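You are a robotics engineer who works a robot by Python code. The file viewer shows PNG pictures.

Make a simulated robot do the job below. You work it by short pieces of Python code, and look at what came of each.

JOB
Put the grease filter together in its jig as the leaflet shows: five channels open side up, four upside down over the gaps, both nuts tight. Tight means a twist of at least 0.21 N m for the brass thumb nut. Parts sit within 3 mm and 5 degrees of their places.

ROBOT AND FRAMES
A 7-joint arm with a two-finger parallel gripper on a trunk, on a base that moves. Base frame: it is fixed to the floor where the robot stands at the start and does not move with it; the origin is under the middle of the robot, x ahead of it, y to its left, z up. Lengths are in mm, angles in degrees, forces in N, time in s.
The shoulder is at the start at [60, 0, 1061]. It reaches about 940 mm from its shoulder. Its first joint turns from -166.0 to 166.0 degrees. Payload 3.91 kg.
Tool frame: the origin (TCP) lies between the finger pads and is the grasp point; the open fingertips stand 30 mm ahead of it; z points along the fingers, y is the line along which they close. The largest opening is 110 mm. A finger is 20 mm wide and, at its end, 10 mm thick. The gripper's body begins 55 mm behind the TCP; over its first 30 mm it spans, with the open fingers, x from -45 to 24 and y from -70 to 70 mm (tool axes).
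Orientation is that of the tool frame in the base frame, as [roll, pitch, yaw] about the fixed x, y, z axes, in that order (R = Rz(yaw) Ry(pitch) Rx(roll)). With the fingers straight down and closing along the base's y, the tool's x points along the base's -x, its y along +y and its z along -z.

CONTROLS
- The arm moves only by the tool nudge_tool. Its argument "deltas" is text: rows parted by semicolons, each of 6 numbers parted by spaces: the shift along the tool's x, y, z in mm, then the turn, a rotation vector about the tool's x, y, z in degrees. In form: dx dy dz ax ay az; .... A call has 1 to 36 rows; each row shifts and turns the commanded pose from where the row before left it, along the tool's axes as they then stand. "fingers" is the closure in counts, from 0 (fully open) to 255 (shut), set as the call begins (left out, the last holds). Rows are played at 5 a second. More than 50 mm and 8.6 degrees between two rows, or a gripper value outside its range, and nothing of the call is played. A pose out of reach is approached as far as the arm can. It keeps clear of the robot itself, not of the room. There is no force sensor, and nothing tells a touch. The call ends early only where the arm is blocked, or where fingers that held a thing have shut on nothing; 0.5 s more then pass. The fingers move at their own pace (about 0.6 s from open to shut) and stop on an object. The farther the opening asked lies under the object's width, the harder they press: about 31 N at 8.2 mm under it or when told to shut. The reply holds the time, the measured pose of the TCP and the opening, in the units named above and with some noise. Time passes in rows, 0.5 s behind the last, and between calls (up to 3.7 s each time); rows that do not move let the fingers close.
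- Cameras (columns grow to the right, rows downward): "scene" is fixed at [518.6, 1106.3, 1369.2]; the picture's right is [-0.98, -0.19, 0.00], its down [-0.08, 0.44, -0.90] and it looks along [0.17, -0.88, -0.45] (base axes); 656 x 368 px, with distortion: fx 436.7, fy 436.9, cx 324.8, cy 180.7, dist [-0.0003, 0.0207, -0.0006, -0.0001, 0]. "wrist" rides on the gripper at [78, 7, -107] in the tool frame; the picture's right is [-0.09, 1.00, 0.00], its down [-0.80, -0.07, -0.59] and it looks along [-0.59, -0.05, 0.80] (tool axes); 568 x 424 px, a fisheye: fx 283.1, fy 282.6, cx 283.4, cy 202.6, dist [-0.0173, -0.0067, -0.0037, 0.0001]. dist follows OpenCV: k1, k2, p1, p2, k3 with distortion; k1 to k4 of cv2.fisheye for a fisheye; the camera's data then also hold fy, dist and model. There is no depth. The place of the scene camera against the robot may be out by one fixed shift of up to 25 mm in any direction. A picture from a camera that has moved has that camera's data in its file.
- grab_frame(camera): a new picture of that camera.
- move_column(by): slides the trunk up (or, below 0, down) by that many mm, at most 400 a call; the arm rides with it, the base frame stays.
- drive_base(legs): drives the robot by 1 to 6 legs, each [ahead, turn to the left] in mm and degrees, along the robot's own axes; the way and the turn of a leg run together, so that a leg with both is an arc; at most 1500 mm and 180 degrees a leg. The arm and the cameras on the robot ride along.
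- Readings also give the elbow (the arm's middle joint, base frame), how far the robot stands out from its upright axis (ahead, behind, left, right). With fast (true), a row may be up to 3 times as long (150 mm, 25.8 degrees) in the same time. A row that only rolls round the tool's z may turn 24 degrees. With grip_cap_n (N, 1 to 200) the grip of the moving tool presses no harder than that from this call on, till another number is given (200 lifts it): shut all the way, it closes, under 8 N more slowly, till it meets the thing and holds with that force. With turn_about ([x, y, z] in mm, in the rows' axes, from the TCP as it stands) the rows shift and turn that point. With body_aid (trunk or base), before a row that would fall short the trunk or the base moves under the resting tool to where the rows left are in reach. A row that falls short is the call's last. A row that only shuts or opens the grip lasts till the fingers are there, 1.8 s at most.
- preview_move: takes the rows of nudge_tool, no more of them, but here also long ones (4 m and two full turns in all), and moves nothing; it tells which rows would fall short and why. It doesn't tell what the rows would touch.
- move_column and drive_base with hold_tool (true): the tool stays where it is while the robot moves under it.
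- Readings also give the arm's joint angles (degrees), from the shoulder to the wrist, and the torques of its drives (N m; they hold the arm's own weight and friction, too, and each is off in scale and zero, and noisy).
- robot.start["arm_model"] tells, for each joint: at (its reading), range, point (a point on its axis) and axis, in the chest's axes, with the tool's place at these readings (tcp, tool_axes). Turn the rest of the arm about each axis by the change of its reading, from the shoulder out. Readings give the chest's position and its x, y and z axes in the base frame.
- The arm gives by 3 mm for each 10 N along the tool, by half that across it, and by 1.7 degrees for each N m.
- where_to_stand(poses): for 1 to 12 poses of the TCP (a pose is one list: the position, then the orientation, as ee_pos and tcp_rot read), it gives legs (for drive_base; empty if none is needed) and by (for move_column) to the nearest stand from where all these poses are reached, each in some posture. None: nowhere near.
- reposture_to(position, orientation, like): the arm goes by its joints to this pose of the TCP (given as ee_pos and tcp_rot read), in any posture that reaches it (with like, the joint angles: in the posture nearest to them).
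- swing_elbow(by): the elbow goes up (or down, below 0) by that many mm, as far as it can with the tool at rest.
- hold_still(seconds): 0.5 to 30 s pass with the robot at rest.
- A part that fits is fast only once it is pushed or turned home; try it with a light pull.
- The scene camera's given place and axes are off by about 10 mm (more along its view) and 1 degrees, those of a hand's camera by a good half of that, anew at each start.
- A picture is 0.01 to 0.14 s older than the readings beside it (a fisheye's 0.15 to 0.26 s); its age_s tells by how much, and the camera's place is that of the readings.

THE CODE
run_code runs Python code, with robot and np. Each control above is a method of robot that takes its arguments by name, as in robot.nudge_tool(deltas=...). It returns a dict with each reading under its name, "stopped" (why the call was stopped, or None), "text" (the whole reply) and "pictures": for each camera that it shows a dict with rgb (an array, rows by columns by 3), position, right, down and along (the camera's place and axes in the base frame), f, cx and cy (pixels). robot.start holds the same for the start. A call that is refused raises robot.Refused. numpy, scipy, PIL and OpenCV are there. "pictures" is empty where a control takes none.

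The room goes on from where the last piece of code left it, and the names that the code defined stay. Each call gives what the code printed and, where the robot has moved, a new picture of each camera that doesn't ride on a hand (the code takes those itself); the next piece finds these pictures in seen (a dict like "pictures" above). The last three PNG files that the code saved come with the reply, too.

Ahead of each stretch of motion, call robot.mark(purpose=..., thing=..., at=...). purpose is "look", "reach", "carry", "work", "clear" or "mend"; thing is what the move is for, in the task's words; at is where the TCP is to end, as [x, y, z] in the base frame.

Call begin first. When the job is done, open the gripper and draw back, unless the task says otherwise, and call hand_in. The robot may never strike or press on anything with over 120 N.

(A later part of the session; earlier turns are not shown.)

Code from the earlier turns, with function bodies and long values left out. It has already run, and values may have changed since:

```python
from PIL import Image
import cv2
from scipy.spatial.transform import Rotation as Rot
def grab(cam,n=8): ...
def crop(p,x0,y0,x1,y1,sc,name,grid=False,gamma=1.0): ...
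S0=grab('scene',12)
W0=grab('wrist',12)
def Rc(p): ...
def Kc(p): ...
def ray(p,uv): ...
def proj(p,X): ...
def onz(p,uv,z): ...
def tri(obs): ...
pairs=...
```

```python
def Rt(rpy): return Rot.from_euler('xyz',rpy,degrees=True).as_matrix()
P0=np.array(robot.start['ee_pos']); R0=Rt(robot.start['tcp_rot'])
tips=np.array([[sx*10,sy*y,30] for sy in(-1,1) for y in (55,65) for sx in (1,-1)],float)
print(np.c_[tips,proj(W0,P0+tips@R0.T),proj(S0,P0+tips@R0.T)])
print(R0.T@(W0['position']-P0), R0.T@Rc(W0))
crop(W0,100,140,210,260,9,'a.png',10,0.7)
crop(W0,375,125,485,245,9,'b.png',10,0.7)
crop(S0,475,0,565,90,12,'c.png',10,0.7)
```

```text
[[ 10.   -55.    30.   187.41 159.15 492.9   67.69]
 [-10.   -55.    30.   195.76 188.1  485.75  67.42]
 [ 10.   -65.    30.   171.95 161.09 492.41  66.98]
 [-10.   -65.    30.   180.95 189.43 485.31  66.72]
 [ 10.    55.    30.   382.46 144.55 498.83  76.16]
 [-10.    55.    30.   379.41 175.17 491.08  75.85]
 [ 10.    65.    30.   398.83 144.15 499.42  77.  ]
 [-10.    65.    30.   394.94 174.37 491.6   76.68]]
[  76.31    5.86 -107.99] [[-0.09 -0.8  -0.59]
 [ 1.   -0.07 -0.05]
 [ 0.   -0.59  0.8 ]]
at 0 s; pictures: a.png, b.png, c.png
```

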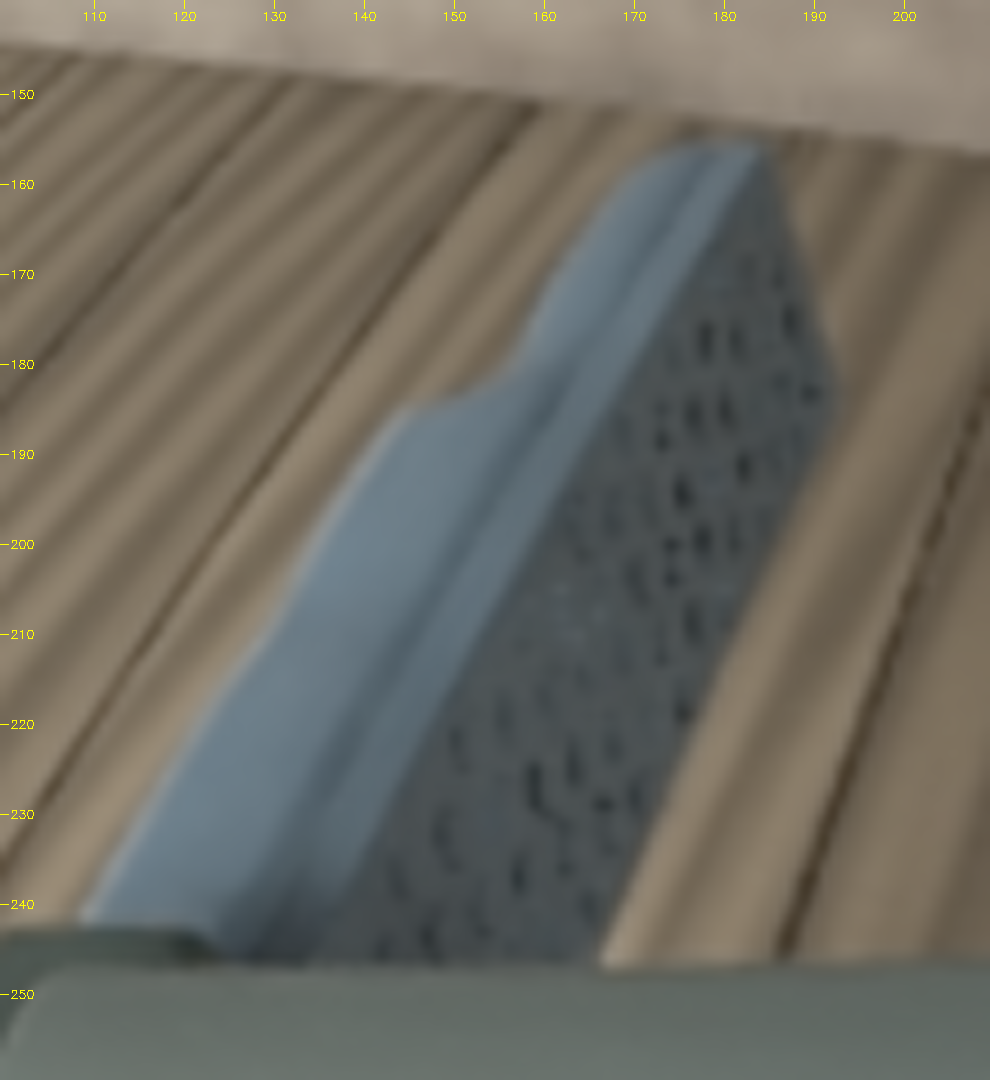

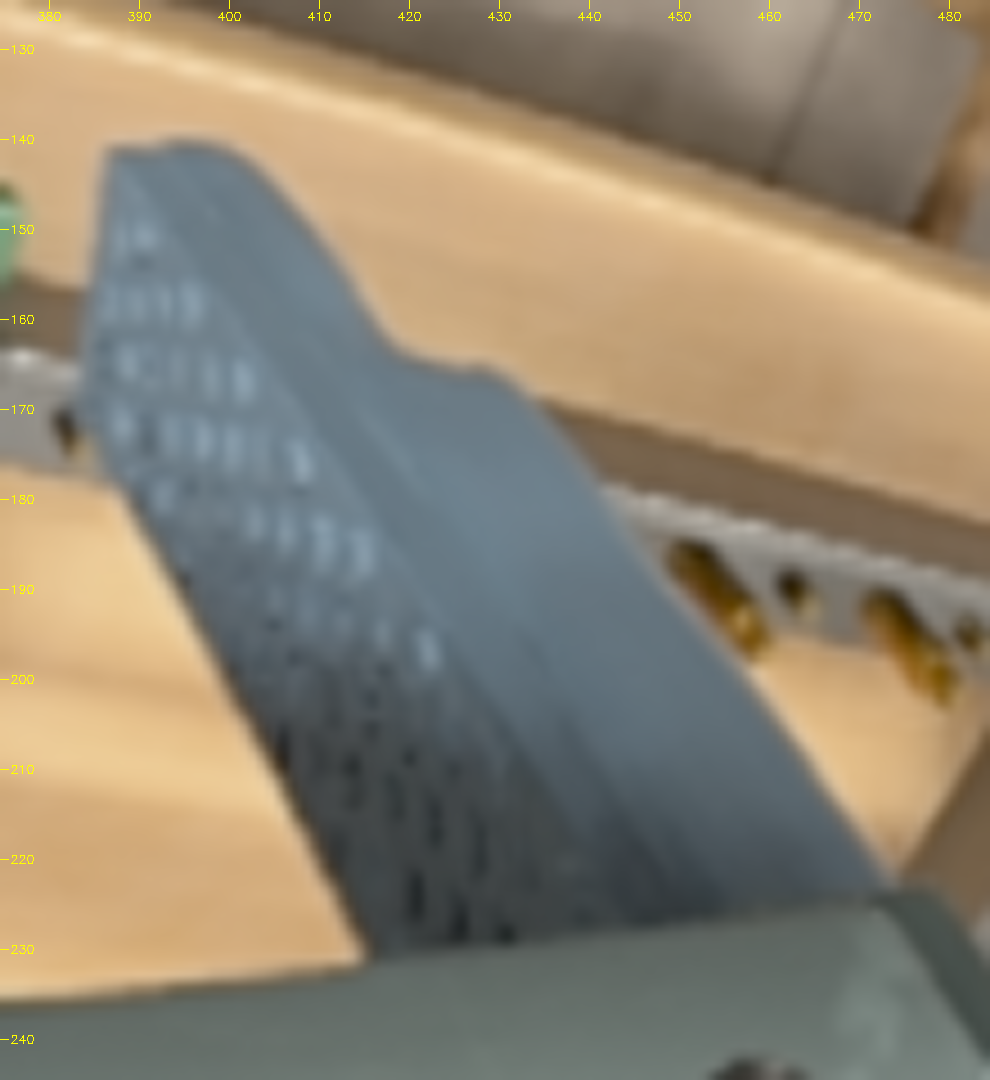

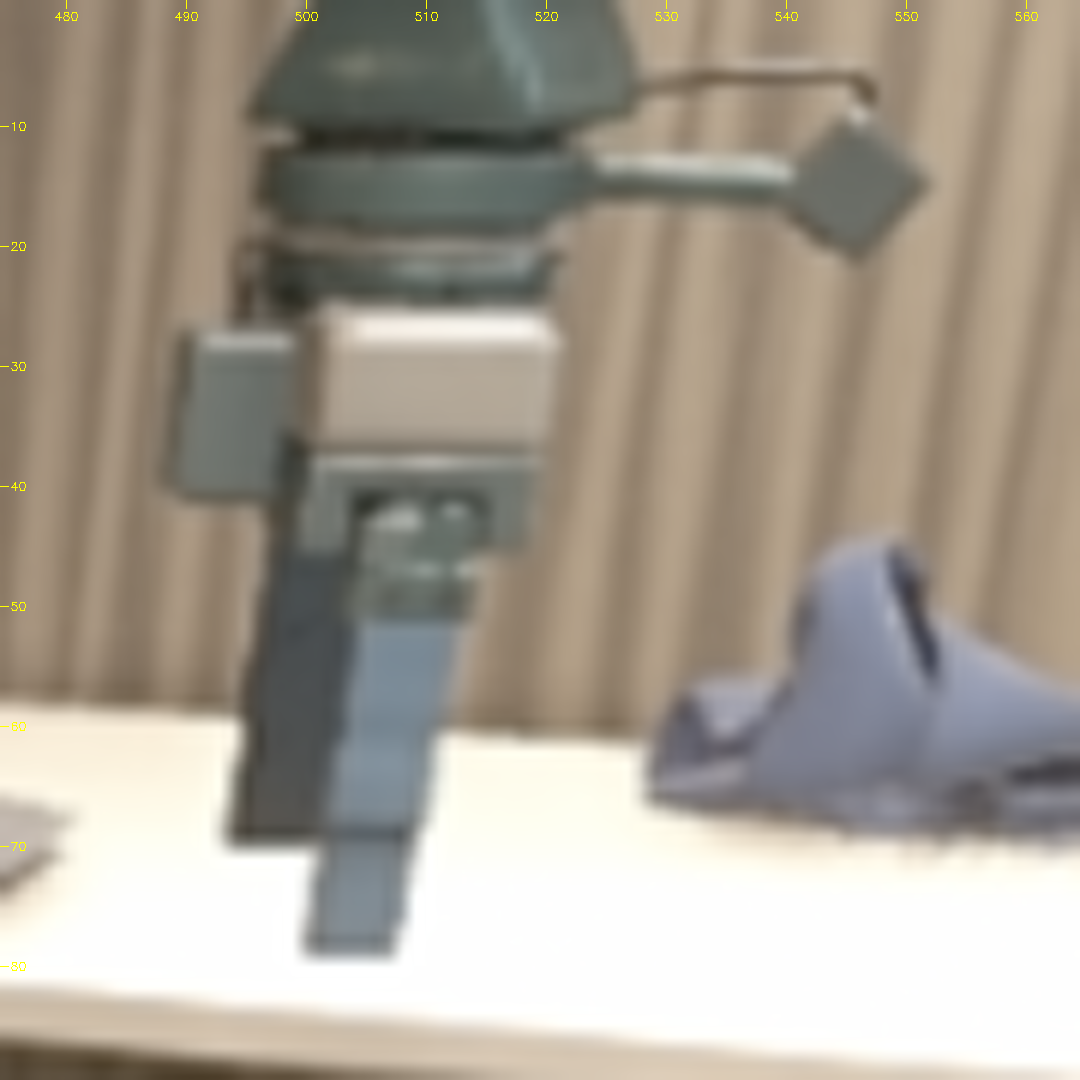

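```python
from scipy.optimize import least_squares
def corr(p,c):
    q=dict(p); R=Rc(p); q['position']=p['position']+R@c[:3]; R2=R@Rot.from_rotvec(np.radians(c[3:6])).as_matrix()
    q['right'],q['down'],q['along']=R2.T; return q
Pt=np.array([292.8,-202.4,1125.8])
fw=np.array([[10,-55,30],[-10,-55,30],[10,55,30],[-10,55,30.]]); fwuv=np.array([(184.7,155.6),(193.2,184.5),(386.3,140.7),(383.0,171.5)])
fs=np.array([[-10,-55,30],[-10,65,30],[10,65,30.]]); fsuv=np.array([(493.2,70.1),(499.7,79),(507.3,79.3)])
names=list(pairs)
def res(x):
    s=corr(S0,x[:6]); w=corr(W0,x[6:12]); X=x[12:].reshape(-1,3); r=[x[:3]/15,x[3:6]/0.7,x[6:9]/4,x[9:12]/0.4]
    r.append((proj(w,Pt+fw@R0.T)-fwuv).ravel()/1.0); r.append((proj(s,Pt+fs@R0.T)-fsuv).ravel()/0.5)
    r.append((proj(s,X)-np.array([pairs[k][0] for k in names])).ravel()/0.5)
    r.append((proj(w,X)-np.array([pairs[k][1] for k in names])).ravel()/0.5)
    r.append(np.array([X[1,2]-X[2,2],X[2,2]-X[4,2],X[5,2]-X[6,2],X[0,2]+2-X[6,2],X[7,2]-X[8,2],X[8,2]-X[9,2]])/0.5)
    return np.concatenate(r)
x0=np.r_[np.zeros(12),np.array([tri([(S0,a),(W0,b)])[0] for a,b in pairs.values()]).ravel()]
o=least_squares(res,x0); print(o.cost,o.x[:12]); 
for k,X in zip(names,o.x[12:].reshape(-1,3)): print(k,X)
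cS=o.x[:6]; cW=o.x[6:12]
def ortho(p,x0,x1,y0,y1,z,sc,name,step=50):
    # picture: up = +x, left = +y
    xs=np.arange(x1,x0,-1/sc); ys=np.arange(y1,y0,-1/sc); Y,X=np.meshgrid(ys,xs)
    uv=proj(p,np.c_[X.ravel(),Y.ravel(),np.full(X.size,z)]).astype(np.float32)
    a=cv2.remap(p['rgb'].astype(np.float32),uv[:,0].reshape(X.shape),uv[:,1].reshape(X.shape),cv2.INTER_CUBIC)
    a=np.ascontiguousarray(np.clip(a,0,255).astype(np.uint8))
    for x in range(int(x0//step+1)*step,int(x1),step):
        v=int((x1-x)*sc); cv2.putText(a,str(x),(2,v+4),0,0.4,(255,255,0),1)
        for y in range(int(y0//step+1)*step,int(y1),step): cv2.circle(a,(int((y1-y)*sc),v),1,(0,255,255),-1)
    for y in range(int(y0//step+1)*step,int(y1),step): cv2.putText(a,str(y),(int((y1-y)*sc)-12,12),0,0.4,(255,255,0),1)
    Image.fromarray(a).save(name); return a
ZT=o.x[14]; ortho(corr(S0,cS),200,1200,-500,900,ZT,1.3,'a.png');
```

```text
6.638357226750566 [-9.83  3.06  6.36  0.75 -0.57  0.4  -1.51  2.37  5.32  0.01  0.31  0.01]
table corner [ 312.79 -285.74  857.38]
frame top near-right [ 407.19 -110.17  889.13]
frame top near-left [495.81 224.39 889.17]
stud L top [521.39 205.49 908.67]
stud L base [520.96 206.83 889.52]
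lid c near right [503.8  325.53 859.48]
lid far left [796.36 610.21 859.39]
lid handle base [549.66 328.04 862.25]
lid handle base2 [631.76 306.08 862.26]
lid handle base3 [750.33 608.13 862.25]
green [ 387.41 -121.27  868.87]
pin [497.59 135.01 895.75]
pin2 [482.15  80.05 896.19]
at 0 s; pictures: a.png
```

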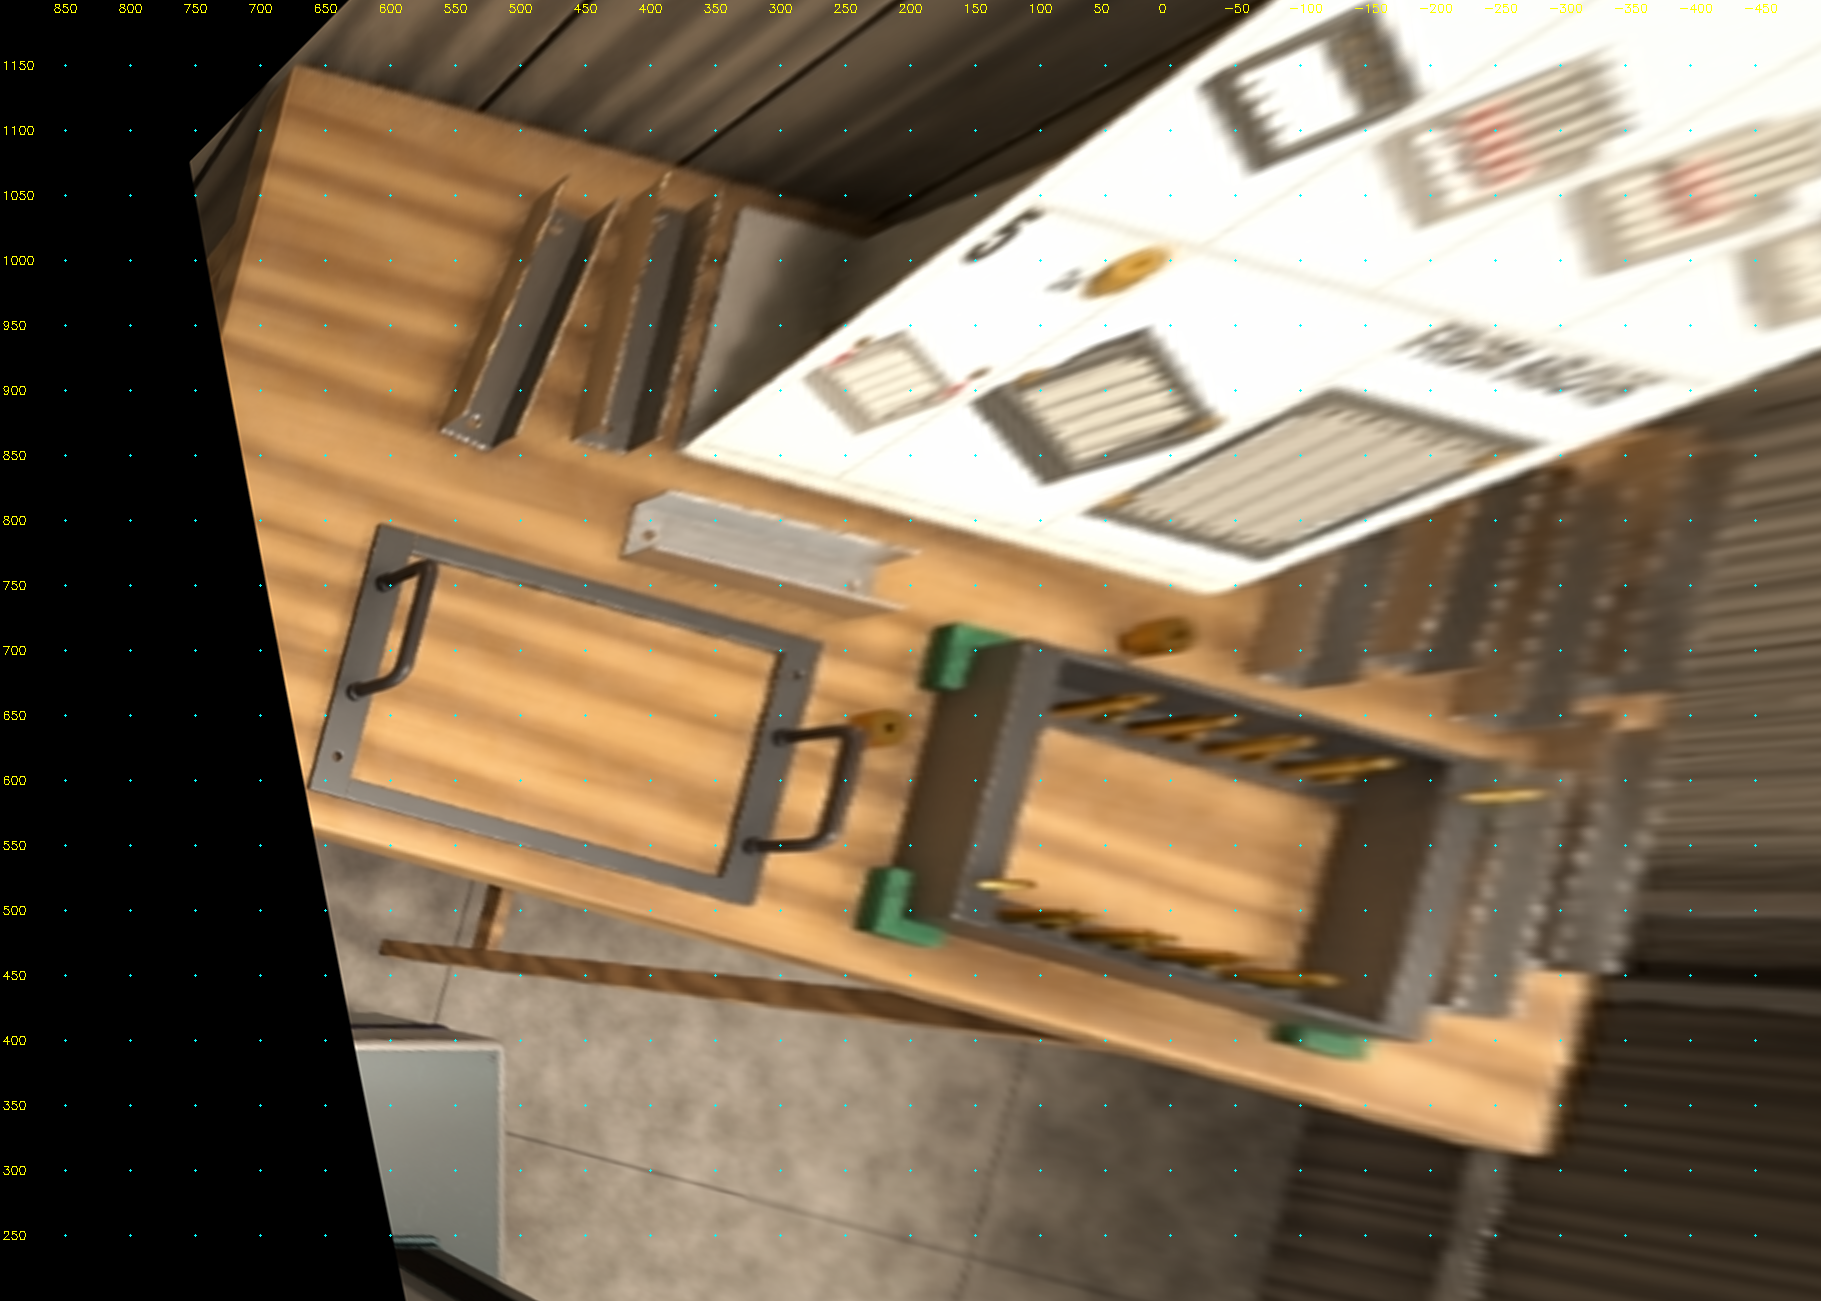

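```python
S=corr(S0,cS); W=corr(W0,cW)
crop(S0,460,100,656,368,5,'a.png',10); crop(W0,240,0,568,120,5,'b.png',10)
ya=np.radians(-14.85); U=np.array([np.cos(ya),np.sin(ya),0]); V=np.array([-np.sin(ya),np.cos(ya),0]); Z=np.array([0,0,1.])
def uvz(X): X=np.array(X); return np.stack([X@U,X@V,X[...,2]],-1)
def xyz(u,v,z): return u*U+v*V+z*Z
print('base front right',tri([(S,(477,313)),(W,(279,30))]))
for z in (880,900,920): print('chest',onz(S,[(540,154),(578,215)],z))
print('leaflet bottom',uvz(onz(S,[(244,238.5),(331,165)],ZT)))
for uv,v in (((168.3,106.5),583),((281.3,67),157)):
    d=ray(S,uv)[0]; t=(v-S['position']@V)/(d@V); print('leaflet top',uvz(S['position']+t*d))
print('legs',uvz(onz(S,[(433,348)],0)),uvz(onz(W,[(272,56),(470,114)],0)))
# finger outline in tool frame on plane x=+10
for uv in [(386.3,140.7),(400,141),(418,163),(429,165),(473,223),(156,180),(144,185),(108,242)]:
    d=R0.T@ray(W,uv)[0]; c=R0.T@(W['position']-Pt); print(uv,c+d*(10-c[0])/d[0])
# channel dims
I_b=onz(S,[(197.3,294.8),(214.6,282.4),(130.5,258.5),(149,248.5)],ZT); print(I_b,np.linalg.norm(I_b[0]-I_b[1]),np.linalg.norm(I_b[0]-I_b[2]))
h=onz(S,[(200.6,284.6),(145,255.4),(269.9,247.7),(306.7,211.5)],ZT+1.5); print(h,np.linalg.norm(h[0]-h[1]),np.linalg.norm(h[2]-h[3]))
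for hh in (14,16,18): print(hh,proj(S,I_b+[0,0,hh]).ravel())
print(onz(W,[(287,162),(313.5,165.5),(298.6,172.6),(243,184.7),(268,188),(254.7,193.7)],ZT+1))
```

```text
base front right (array([ 238.54, -209.86,  228.79]), [np.float64(2.125470411501242), np.float64(2.125470411501288)])
chest [[ 155.46 -162.42  880.  ]
 [ 157.85  191.88  880.  ]]
chest [[ 170.91 -110.05  900.  ]
 [ 173.2   229.6   900.  ]]
chest [[186.36 -57.68 920.  ]
 [188.55 267.32 920.  ]]
leaflet bottom [[727.97 584.1  857.38]
 [727.26 159.36 857.38]]
leaflet top [ 881.43  583.   1123.8 ]
leaflet top [ 879.3   157.   1124.12]
legs [[ 419.36 -133.17    0.  ]] [[ 411.   -152.37    0.  ]
 [ 420.45  892.7     0.  ]]
(386.3, 140.7) [10.   54.99 29.48]
(400, 141) [10.   62.87 28.76]
(418, 163) [10.   62.98  3.92]
(429, 165) [10.   68.05  1.71]
(473, 223) [ 10.    68.27 -40.53]
(156, 180) [ 10.   -63.34   5.6 ]
(144, 185) [ 10.   -68.88   2.01]
(108, 242) [ 10.   -68.99 -38.25]
[[ 869.6   561.16  857.38]
 [ 854.    524.17  857.38]
 [1047.8   485.89  857.38]
 [1030.9   447.99  857.38]] 40.15112164246582 193.44615259699958
[[ 875.22  536.24  858.88]
 [1024.    473.14  858.88]
 [ 788.41  402.71  858.88]
 [ 749.34  245.73  858.88]] 161.60784548811785 161.76575188868696
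14 [196.19 288.41 213.66 276.16 129.04 252.59 147.72 242.72]
16 [196.03 287.49 213.53 275.26 128.83 251.74 147.53 241.89]
18 [195.87 286.57 213.39 274.36 128.62 250.88 147.35 241.06]
[[ 420.27 -208.02  858.38]
 [ 429.42 -168.72  858.38]
 [ 440.06 -191.83  858.38]
 [ 454.27 -280.02  858.38]
 [ 464.06 -241.45  858.38]
 [ 473.04 -263.99  858.38]]
at 0 s; pictures: a.png, b.png
```

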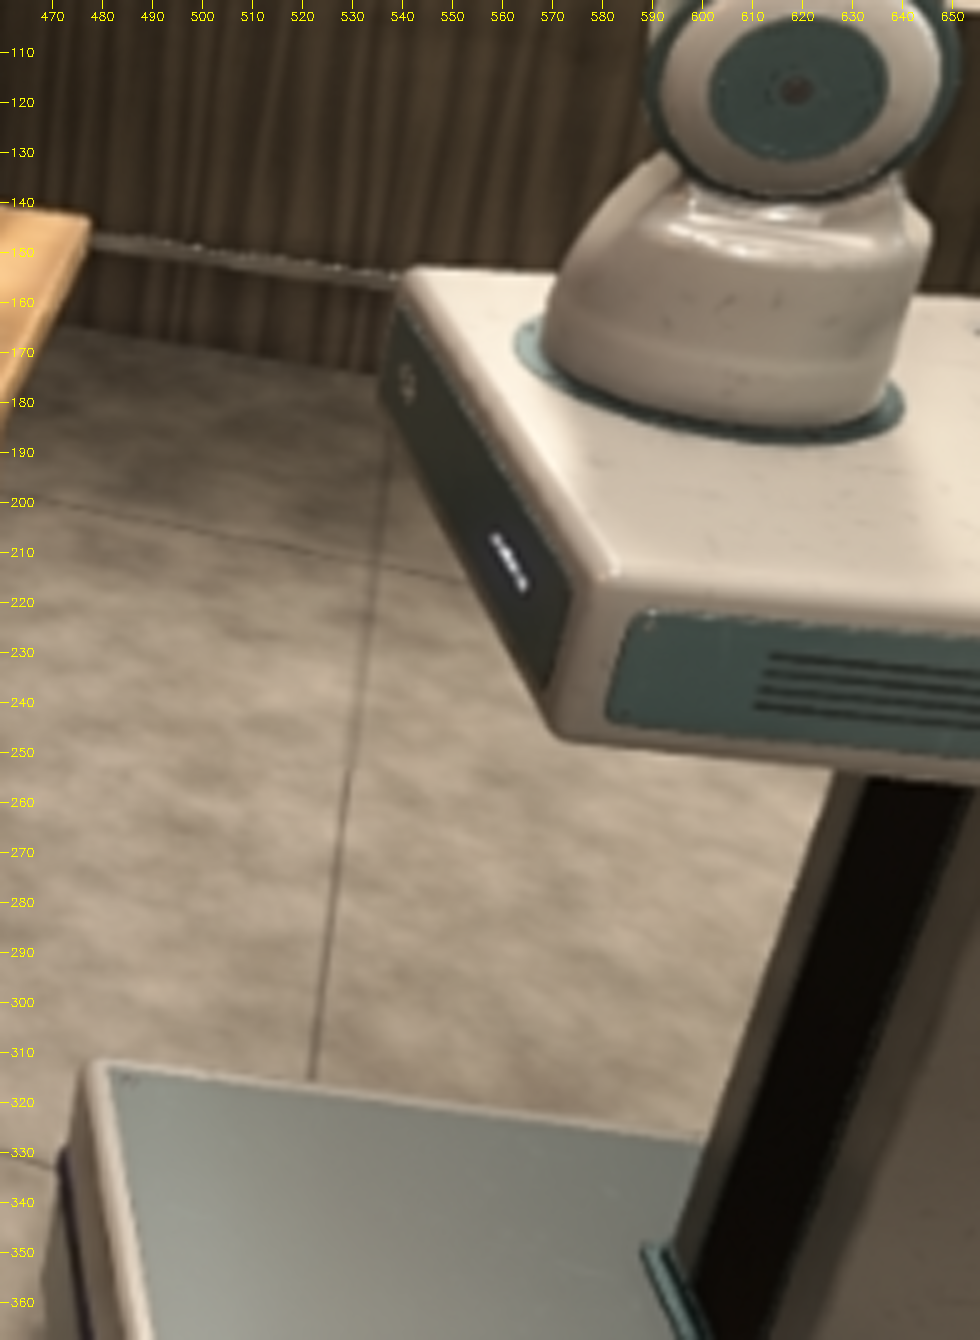

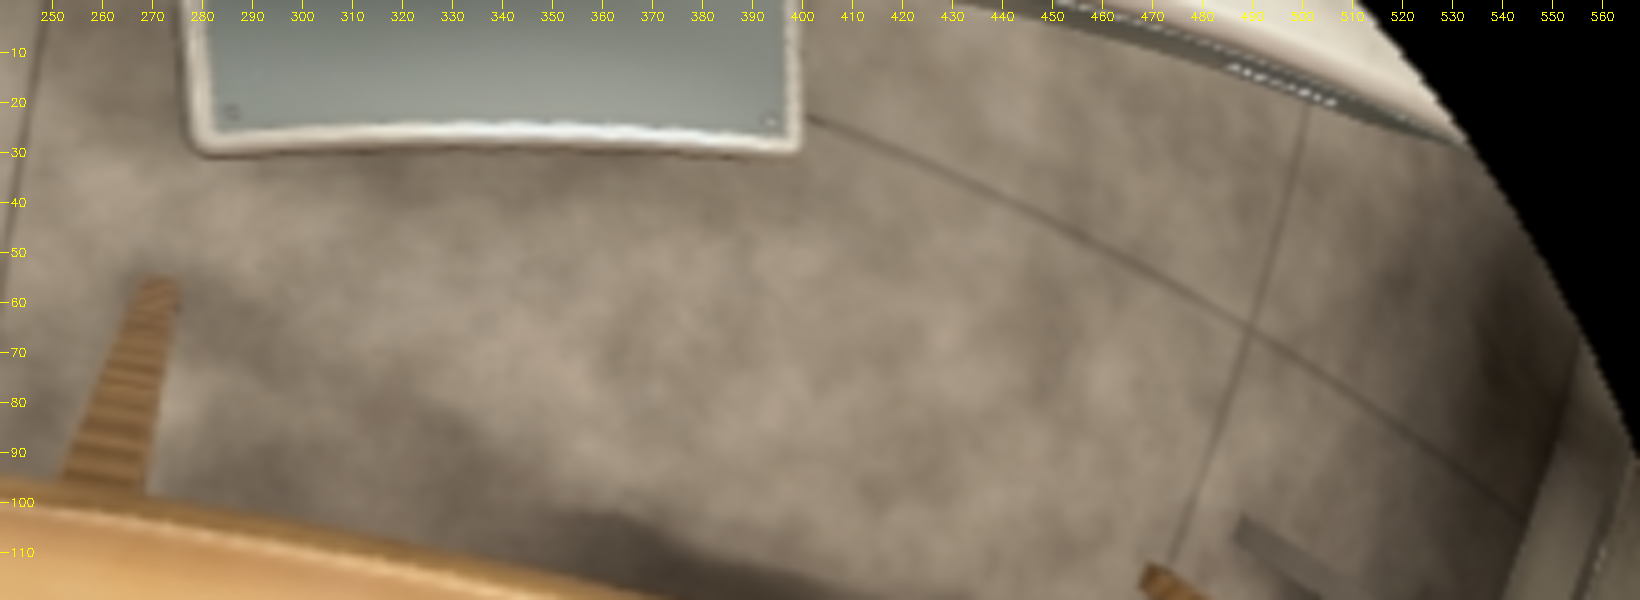

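```python
AM=robot.start['arm_model']; q_at=np.array(AM['at']); JP=np.array(AM['point']); JA=np.array(AM['axis']); JA/=np.linalg.norm(JA,axis=1)[:,None]; JR=np.array(AM['range'])
def rv(a,deg):
    t=np.radians(deg); K=np.array([[0,-a[2],a[1]],[a[2],0,-a[0]],[-a[1],a[0],0]]); return np.eye(3)+np.sin(t)*K+(1-np.cos(t))*K@K
def fk(q):
    R=np.eye(3); t=np.zeros(3); pts=[]
    for i in range(7):
        pts.append(R@JP[i]+t); Ri=rv(JA[i],q[i]-q_at[i]); t=R@(JP[i]-Ri@JP[i])+t; R=R@Ri
    return R@np.array(AM['tcp'])+t,R@np.array(AM['tool_axes']).T,np.array(pts)
for j4 in (2,10,30,40,60,140,147):
    q=q_at.copy(); q[3]=j4; print(j4,np.linalg.norm(fk(q)[2][5]-JP[1]))
def TR(yaw,tilt=0):
    # yaw: heading of the tool's -x (away from the camera); tilt>0: fingers lean to point that way
    return rv(Z,yaw)@rv([0,1,0],-tilt)@np.diag([-1.,1,-1])
def ik(P,R,ch,hd,q0=None):
    Rh=rv(Z,hd); p=Rh.T@(P-ch); r=Rh.T@R
    if q0 is None: q0=np.array([-np.degrees(np.arctan2(p[1],p[0]-60)),30,0,90,0,60,0.])
    def f(q):
        a,b,pts=fk(q); return np.r_[a-p,300*Rot.from_matrix(b@r.T).as_rotvec(),0.01*q[2]]
    o=least_squares(f,np.clip(q0,JR[:,0]+.1,JR[:,1]-.1),bounds=(JR[:,0],JR[:,1])); return o.x,np.linalg.norm(o.fun[:6])
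for uv in [(105,247),(473,224),(58,370),(532,350),(83,290),(501,272)]:
    d=R0.T@ray(W,uv)[0]; c=R0.T@(W['position']-Pt); print(uv,c+d*(24-c[0])/d[0])
YA=-14.85
ch=xyz(105,300,1061.7)
for nm,u,v,h,yw,t in [('A',544,-62,3,0,0),('D',770,10,3,0,0),('F',790,-131,8,0,35),('I',775,730,8,-8,35),('H',790,644,8,0,35),('G',661,509,3,90,0),('G',661,509,3,-90,0),('stud',450,333,45,0,0),('slot5',505,285,10,0,0),('up',550,256,20,0,-25),('up',550,86,20,0,-25),
  ('st',520,-80,120,0,-55),('st',520,-80,120,0,65),('st',500,-80,120,20,-55),('st',500,-80,120,20,65),('st',510,660,120,0,-55),('st',510,660,120,0,65),('st',510,660,120,-20,-55),('st',510,660,120,-20,65)]:
    R=TR(YA+yw,t); P=xyz(u,v,ZT+h)-30*R[:,2]; q,e=ik(P,R,ch,YA); print(nm,u,v,yw,t,q.round(0),round(e,1))
```

```text
2 731.1831122647386
10 733.7946450238982
30 724.723813477742
40 711.9014003990876
60 670.1724620784148
140 321.99401014928816
147 281.3362880757341
(105, 247) [ 24.   -52.55 -55.36]
(473, 224) [ 24.    53.64 -55.36]
(58, 370) [ 24.   -49.75 -96.02]
(532, 350) [ 24.    51.35 -95.79]
(83, 290) [ 24.   -52.3  -71.85]
(501, 272) [ 24.    53.04 -73.39]
A 544 -62 0 0 [ 44.  39.   0. 101.   0.  41. -44.] 0.0
D 770 10 0 0 [ 26.  59.   0.  59.   0.  62. -26.] 0.0
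F 790 -131 0 35 [ 41.  59.   0.  66.  42.  35. -72.] 0.0
I 775 730 -8 35 [-43.  59.  -0.  66. -44.  40.  82.] 0.0
H 790 644 0 35 [-35.  51.  -0.  83. -51.  25.  78.] 0.0
G 661 509 90 0 [-23.  40.   0.  97.   0.  43. -67.] 0.0
G 661 509 -90 0 [-23.  40.  -0.  97.   0.  42. 113.] 0.0
stud 450 333 0 0 [ -7.   9.  -0. 144.   0.  27.   7.] 0.0
slot5 505 285 0 0 [  3.  20.   0. 136.   0.  24.  -3.] 0.0
up 550 256 0 -25 [  5.  35.   0. 109.  -3.  61.  -3.] 0.0
up 550 86 0 -25 [ 24.  40.   0.  99. -11.  64. -17.] 0.0
st 520 -80 0 -55 [ 35.  57.  -0.  61. -30. 110. -33.] 0.0
st 520 -80 0 65 [  70.   29.    0.  125.   97.   59. -151.] 0.0
st 500 -80 20 -55 [ 31.  47.  -0.  81. -40.  93. -38.] 0.0
st 500 -80 20 65 [  73.   35.    0.  112.   73.   71. -145.] 0.0
st 510 660 0 -55 [-34.  53.   0.  68.  28. 107.  30.] 0.0
st 510 660 0 65 [-70.  27.  -0. 129. -98.  59. 154.] 0.0
st 510 660 -20 -55 [-29.  47.   0.  81.  38.  94.  37.] 0.0
st 510 660 -20 65 [-71.  34.  -0. 115. -75.  70. 146.] 0.0
at 0 s; pictures: none, as the robot has not moved
```

```python
def show(r): print({k:r[k] for k in ('clock','stopped','ee_pos','tcp_rot','width','joint angles','joint torques','chest position')})
views={'W0':W0}; reads={'W0':robot.start}
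robot.mark(purpose='reach',thing='channels',at=[399,-4,1125])
r=robot.drive_base(legs=[[0,57.6],[315,0]]); print(r['text']); views['W1']=grab('wrist'); reads['W1']=r; views['S1']=grab('scene')
crop(views['W1'],0,0,568,300,3,'a.png',20)
```

```text
clock: 4.8
ee_pos: [491.4, 415.9, 1125.1]
tcp_rot: [-179.9, -0.1, -121.2]
width: 110.1
joint angles: [18.5, -10.1, -19.8, 124.1, -3.8, 65.4, -36.4]
joint torques: [0.35, -6.29, 1.33, -8.42, 0.22, -0.06, 0.04]
elbow: [181.8, 290.8, 1440.7]
trunk travel left (down, up): [-506.0, 104.0]
robot x, y, heading: [165.4, 275.4, 59.1]
stands out: [348.0, 250.0, 258.0, 273.0]
chest position: [165.7, 271.8, 1061.4]
chest axes: [[0.5186, 0.855, 0.0005], [-0.855, 0.5186, 0.0], [-0.0003, -0.0004, 1.0]]
at 5 s; pictures: scene, a.png
```

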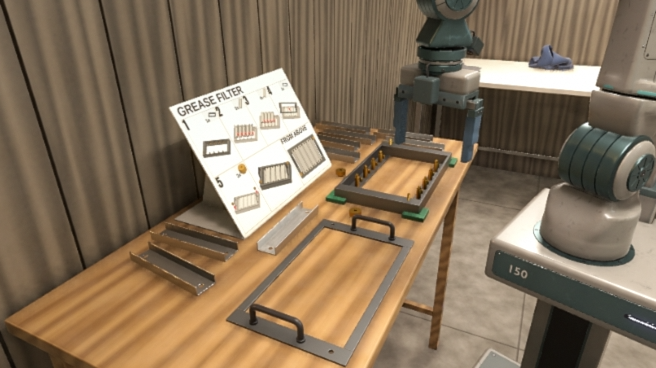

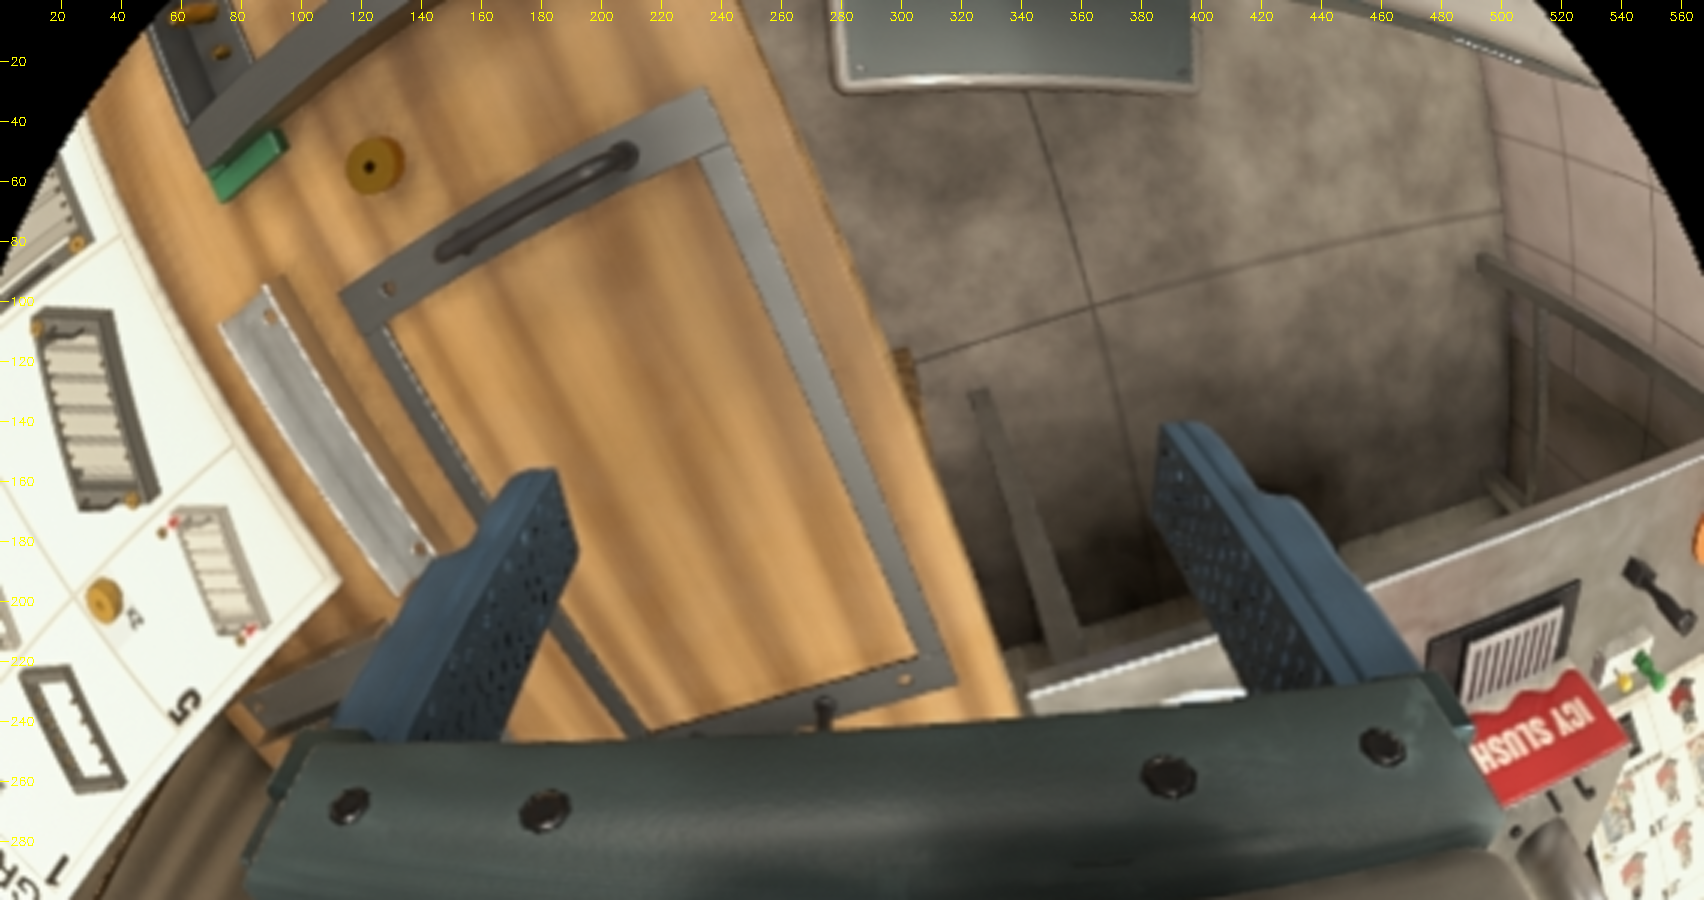

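```python
for z in (880,890,900):
    c=onz(S,[(489,240)],z)[0]; print(c,uvz(c),rv(Z,-58.8)@(c-[165.7,271.8,0]))
print(uvz([165.7,271.8,0]))
crop(views['S1'],380,20,500,185,8,'b.png',10,0.7)
crop(views['W1'],40,0,260,130,8,'a.png',10)
crop(views['W1'],70,160,340,260,7,'c.png',10)
```

```text
[358.54 327.87 880.  ] [262.53 408.81 880.  ] [ 147.86 -135.9   880.  ]
[362.06 343.92 890.  ] [261.83 425.22 890.  ] [ 163.41 -130.6   890.  ]
[365.59 359.96 900.  ] [261.12 441.64 900.  ] [ 178.96 -125.31  900.  ]
[ 90.51 305.19   0.  ]
at 5 s; pictures: b.png, a.png, c.png
```

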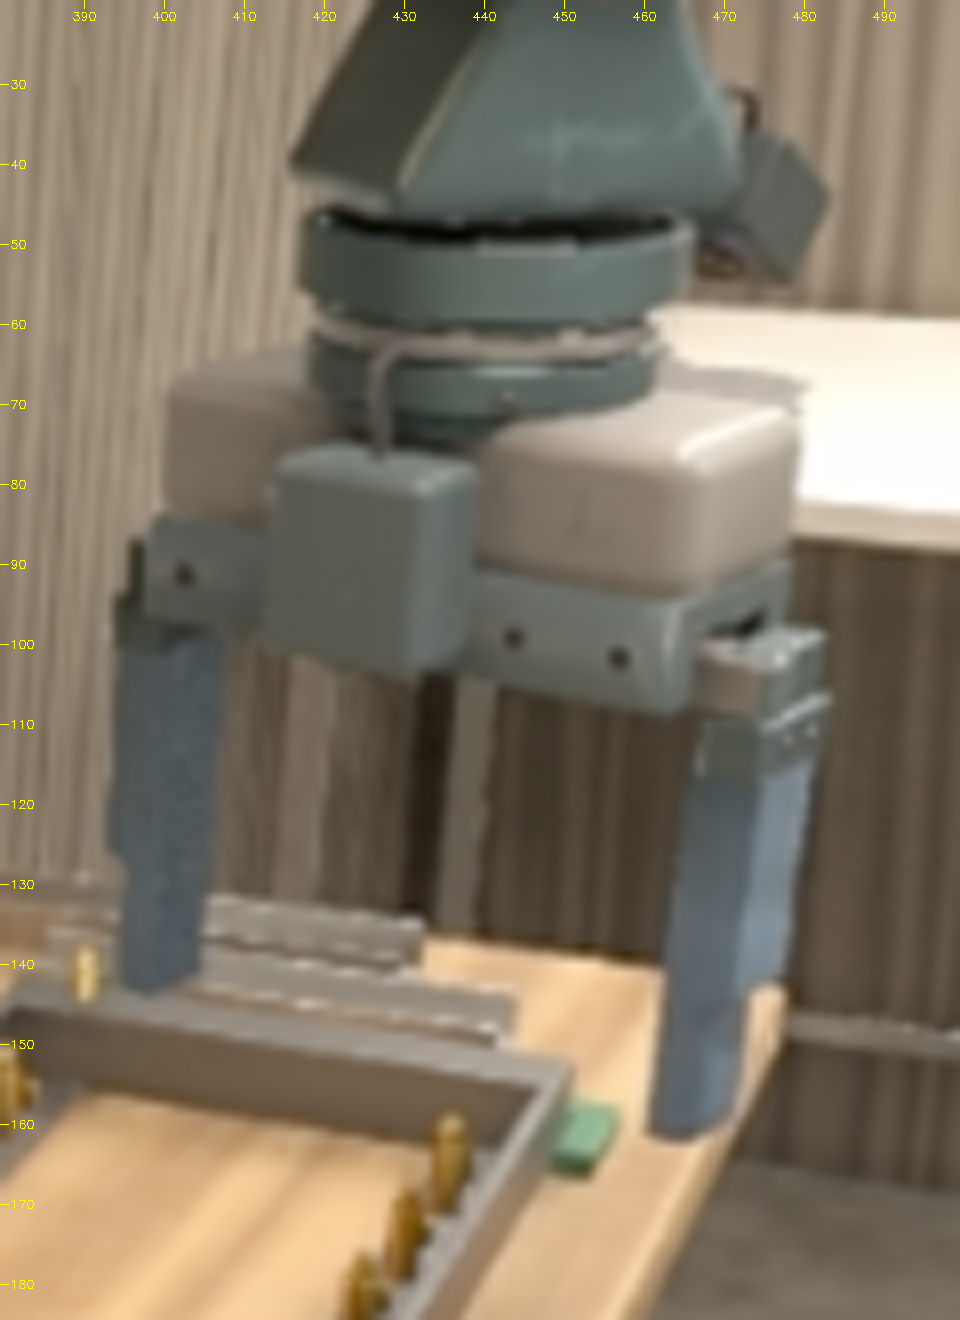

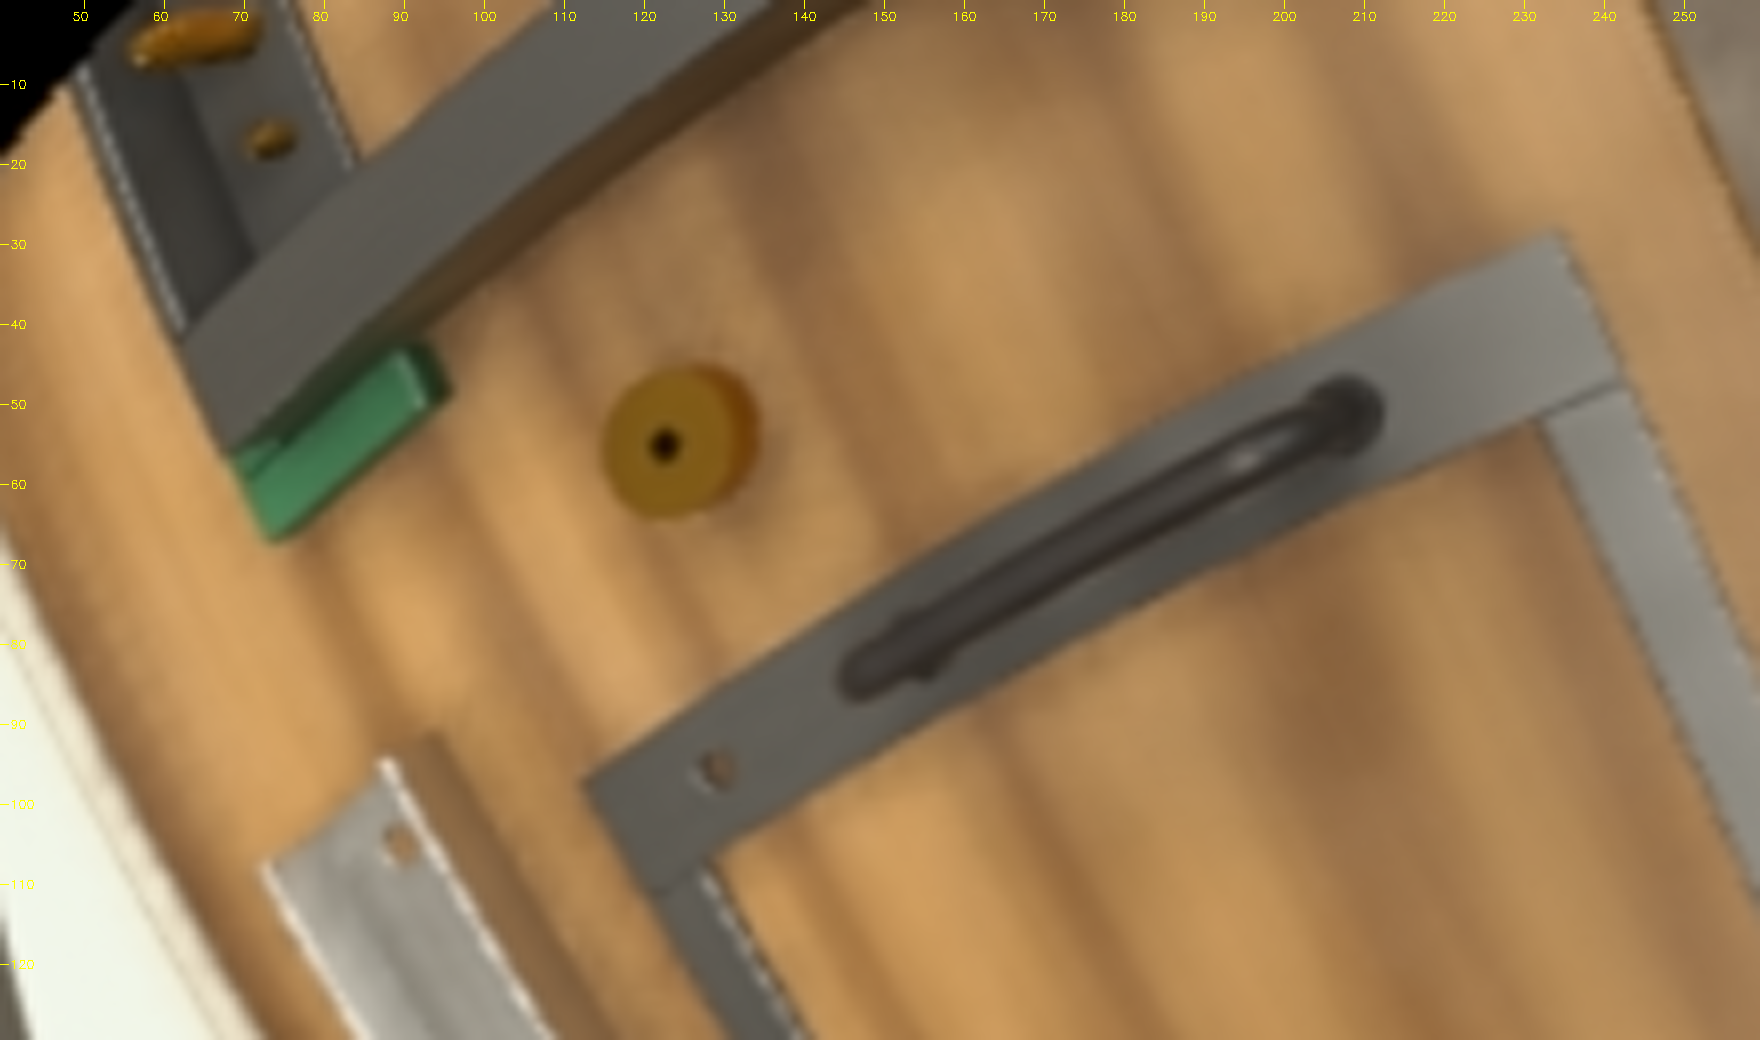

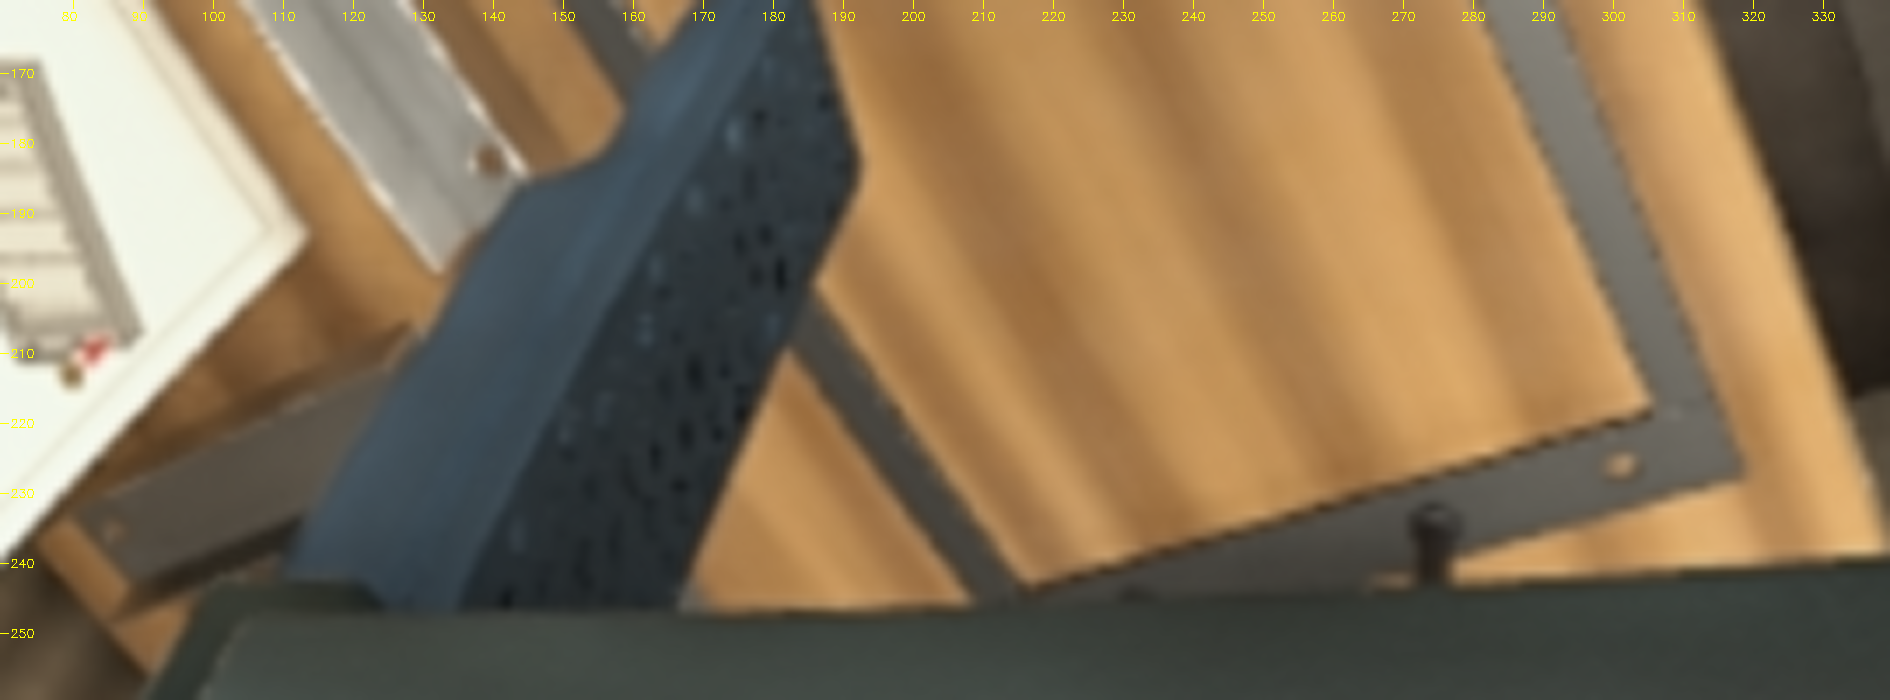

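```python
r=robot.drive_base(legs=[[0,-73.0]]); print(r['text']); views['W2']=grab('wrist'); reads['W2']=r; views['S2']=grab('scene')
crop(views['W2'],0,0,568,300,3,'a.png',20)
```

```text
clock: 8.3
ee_pos: [399.5, 1.1, 1125.1]
tcp_rot: [180.0, 0.0, 165.5]
width: 110.1
joint angles: [18.5, -10.1, -19.8, 124.2, -3.7, 65.3, -36.4]
joint torques: [-0.06, -5.79, 1.81, -9.0, 0.09, 0.06, 0.14]
elbow: [189.7, 263.3, 1440.3]
trunk travel left (down, up): [-506.0, 104.0]
robot x, y, heading: [164.8, 274.8, -14.7]
stands out: [349.0, 259.0, 258.0, 272.0]
chest position: [166.0, 272.2, 1061.4]
chest axes: [[0.968, -0.2508, 0.0], [0.2508, 0.968, -0.0001], [0.0001, 0.0001, 1.0]]
at 8 s; pictures: scene, a.png
```

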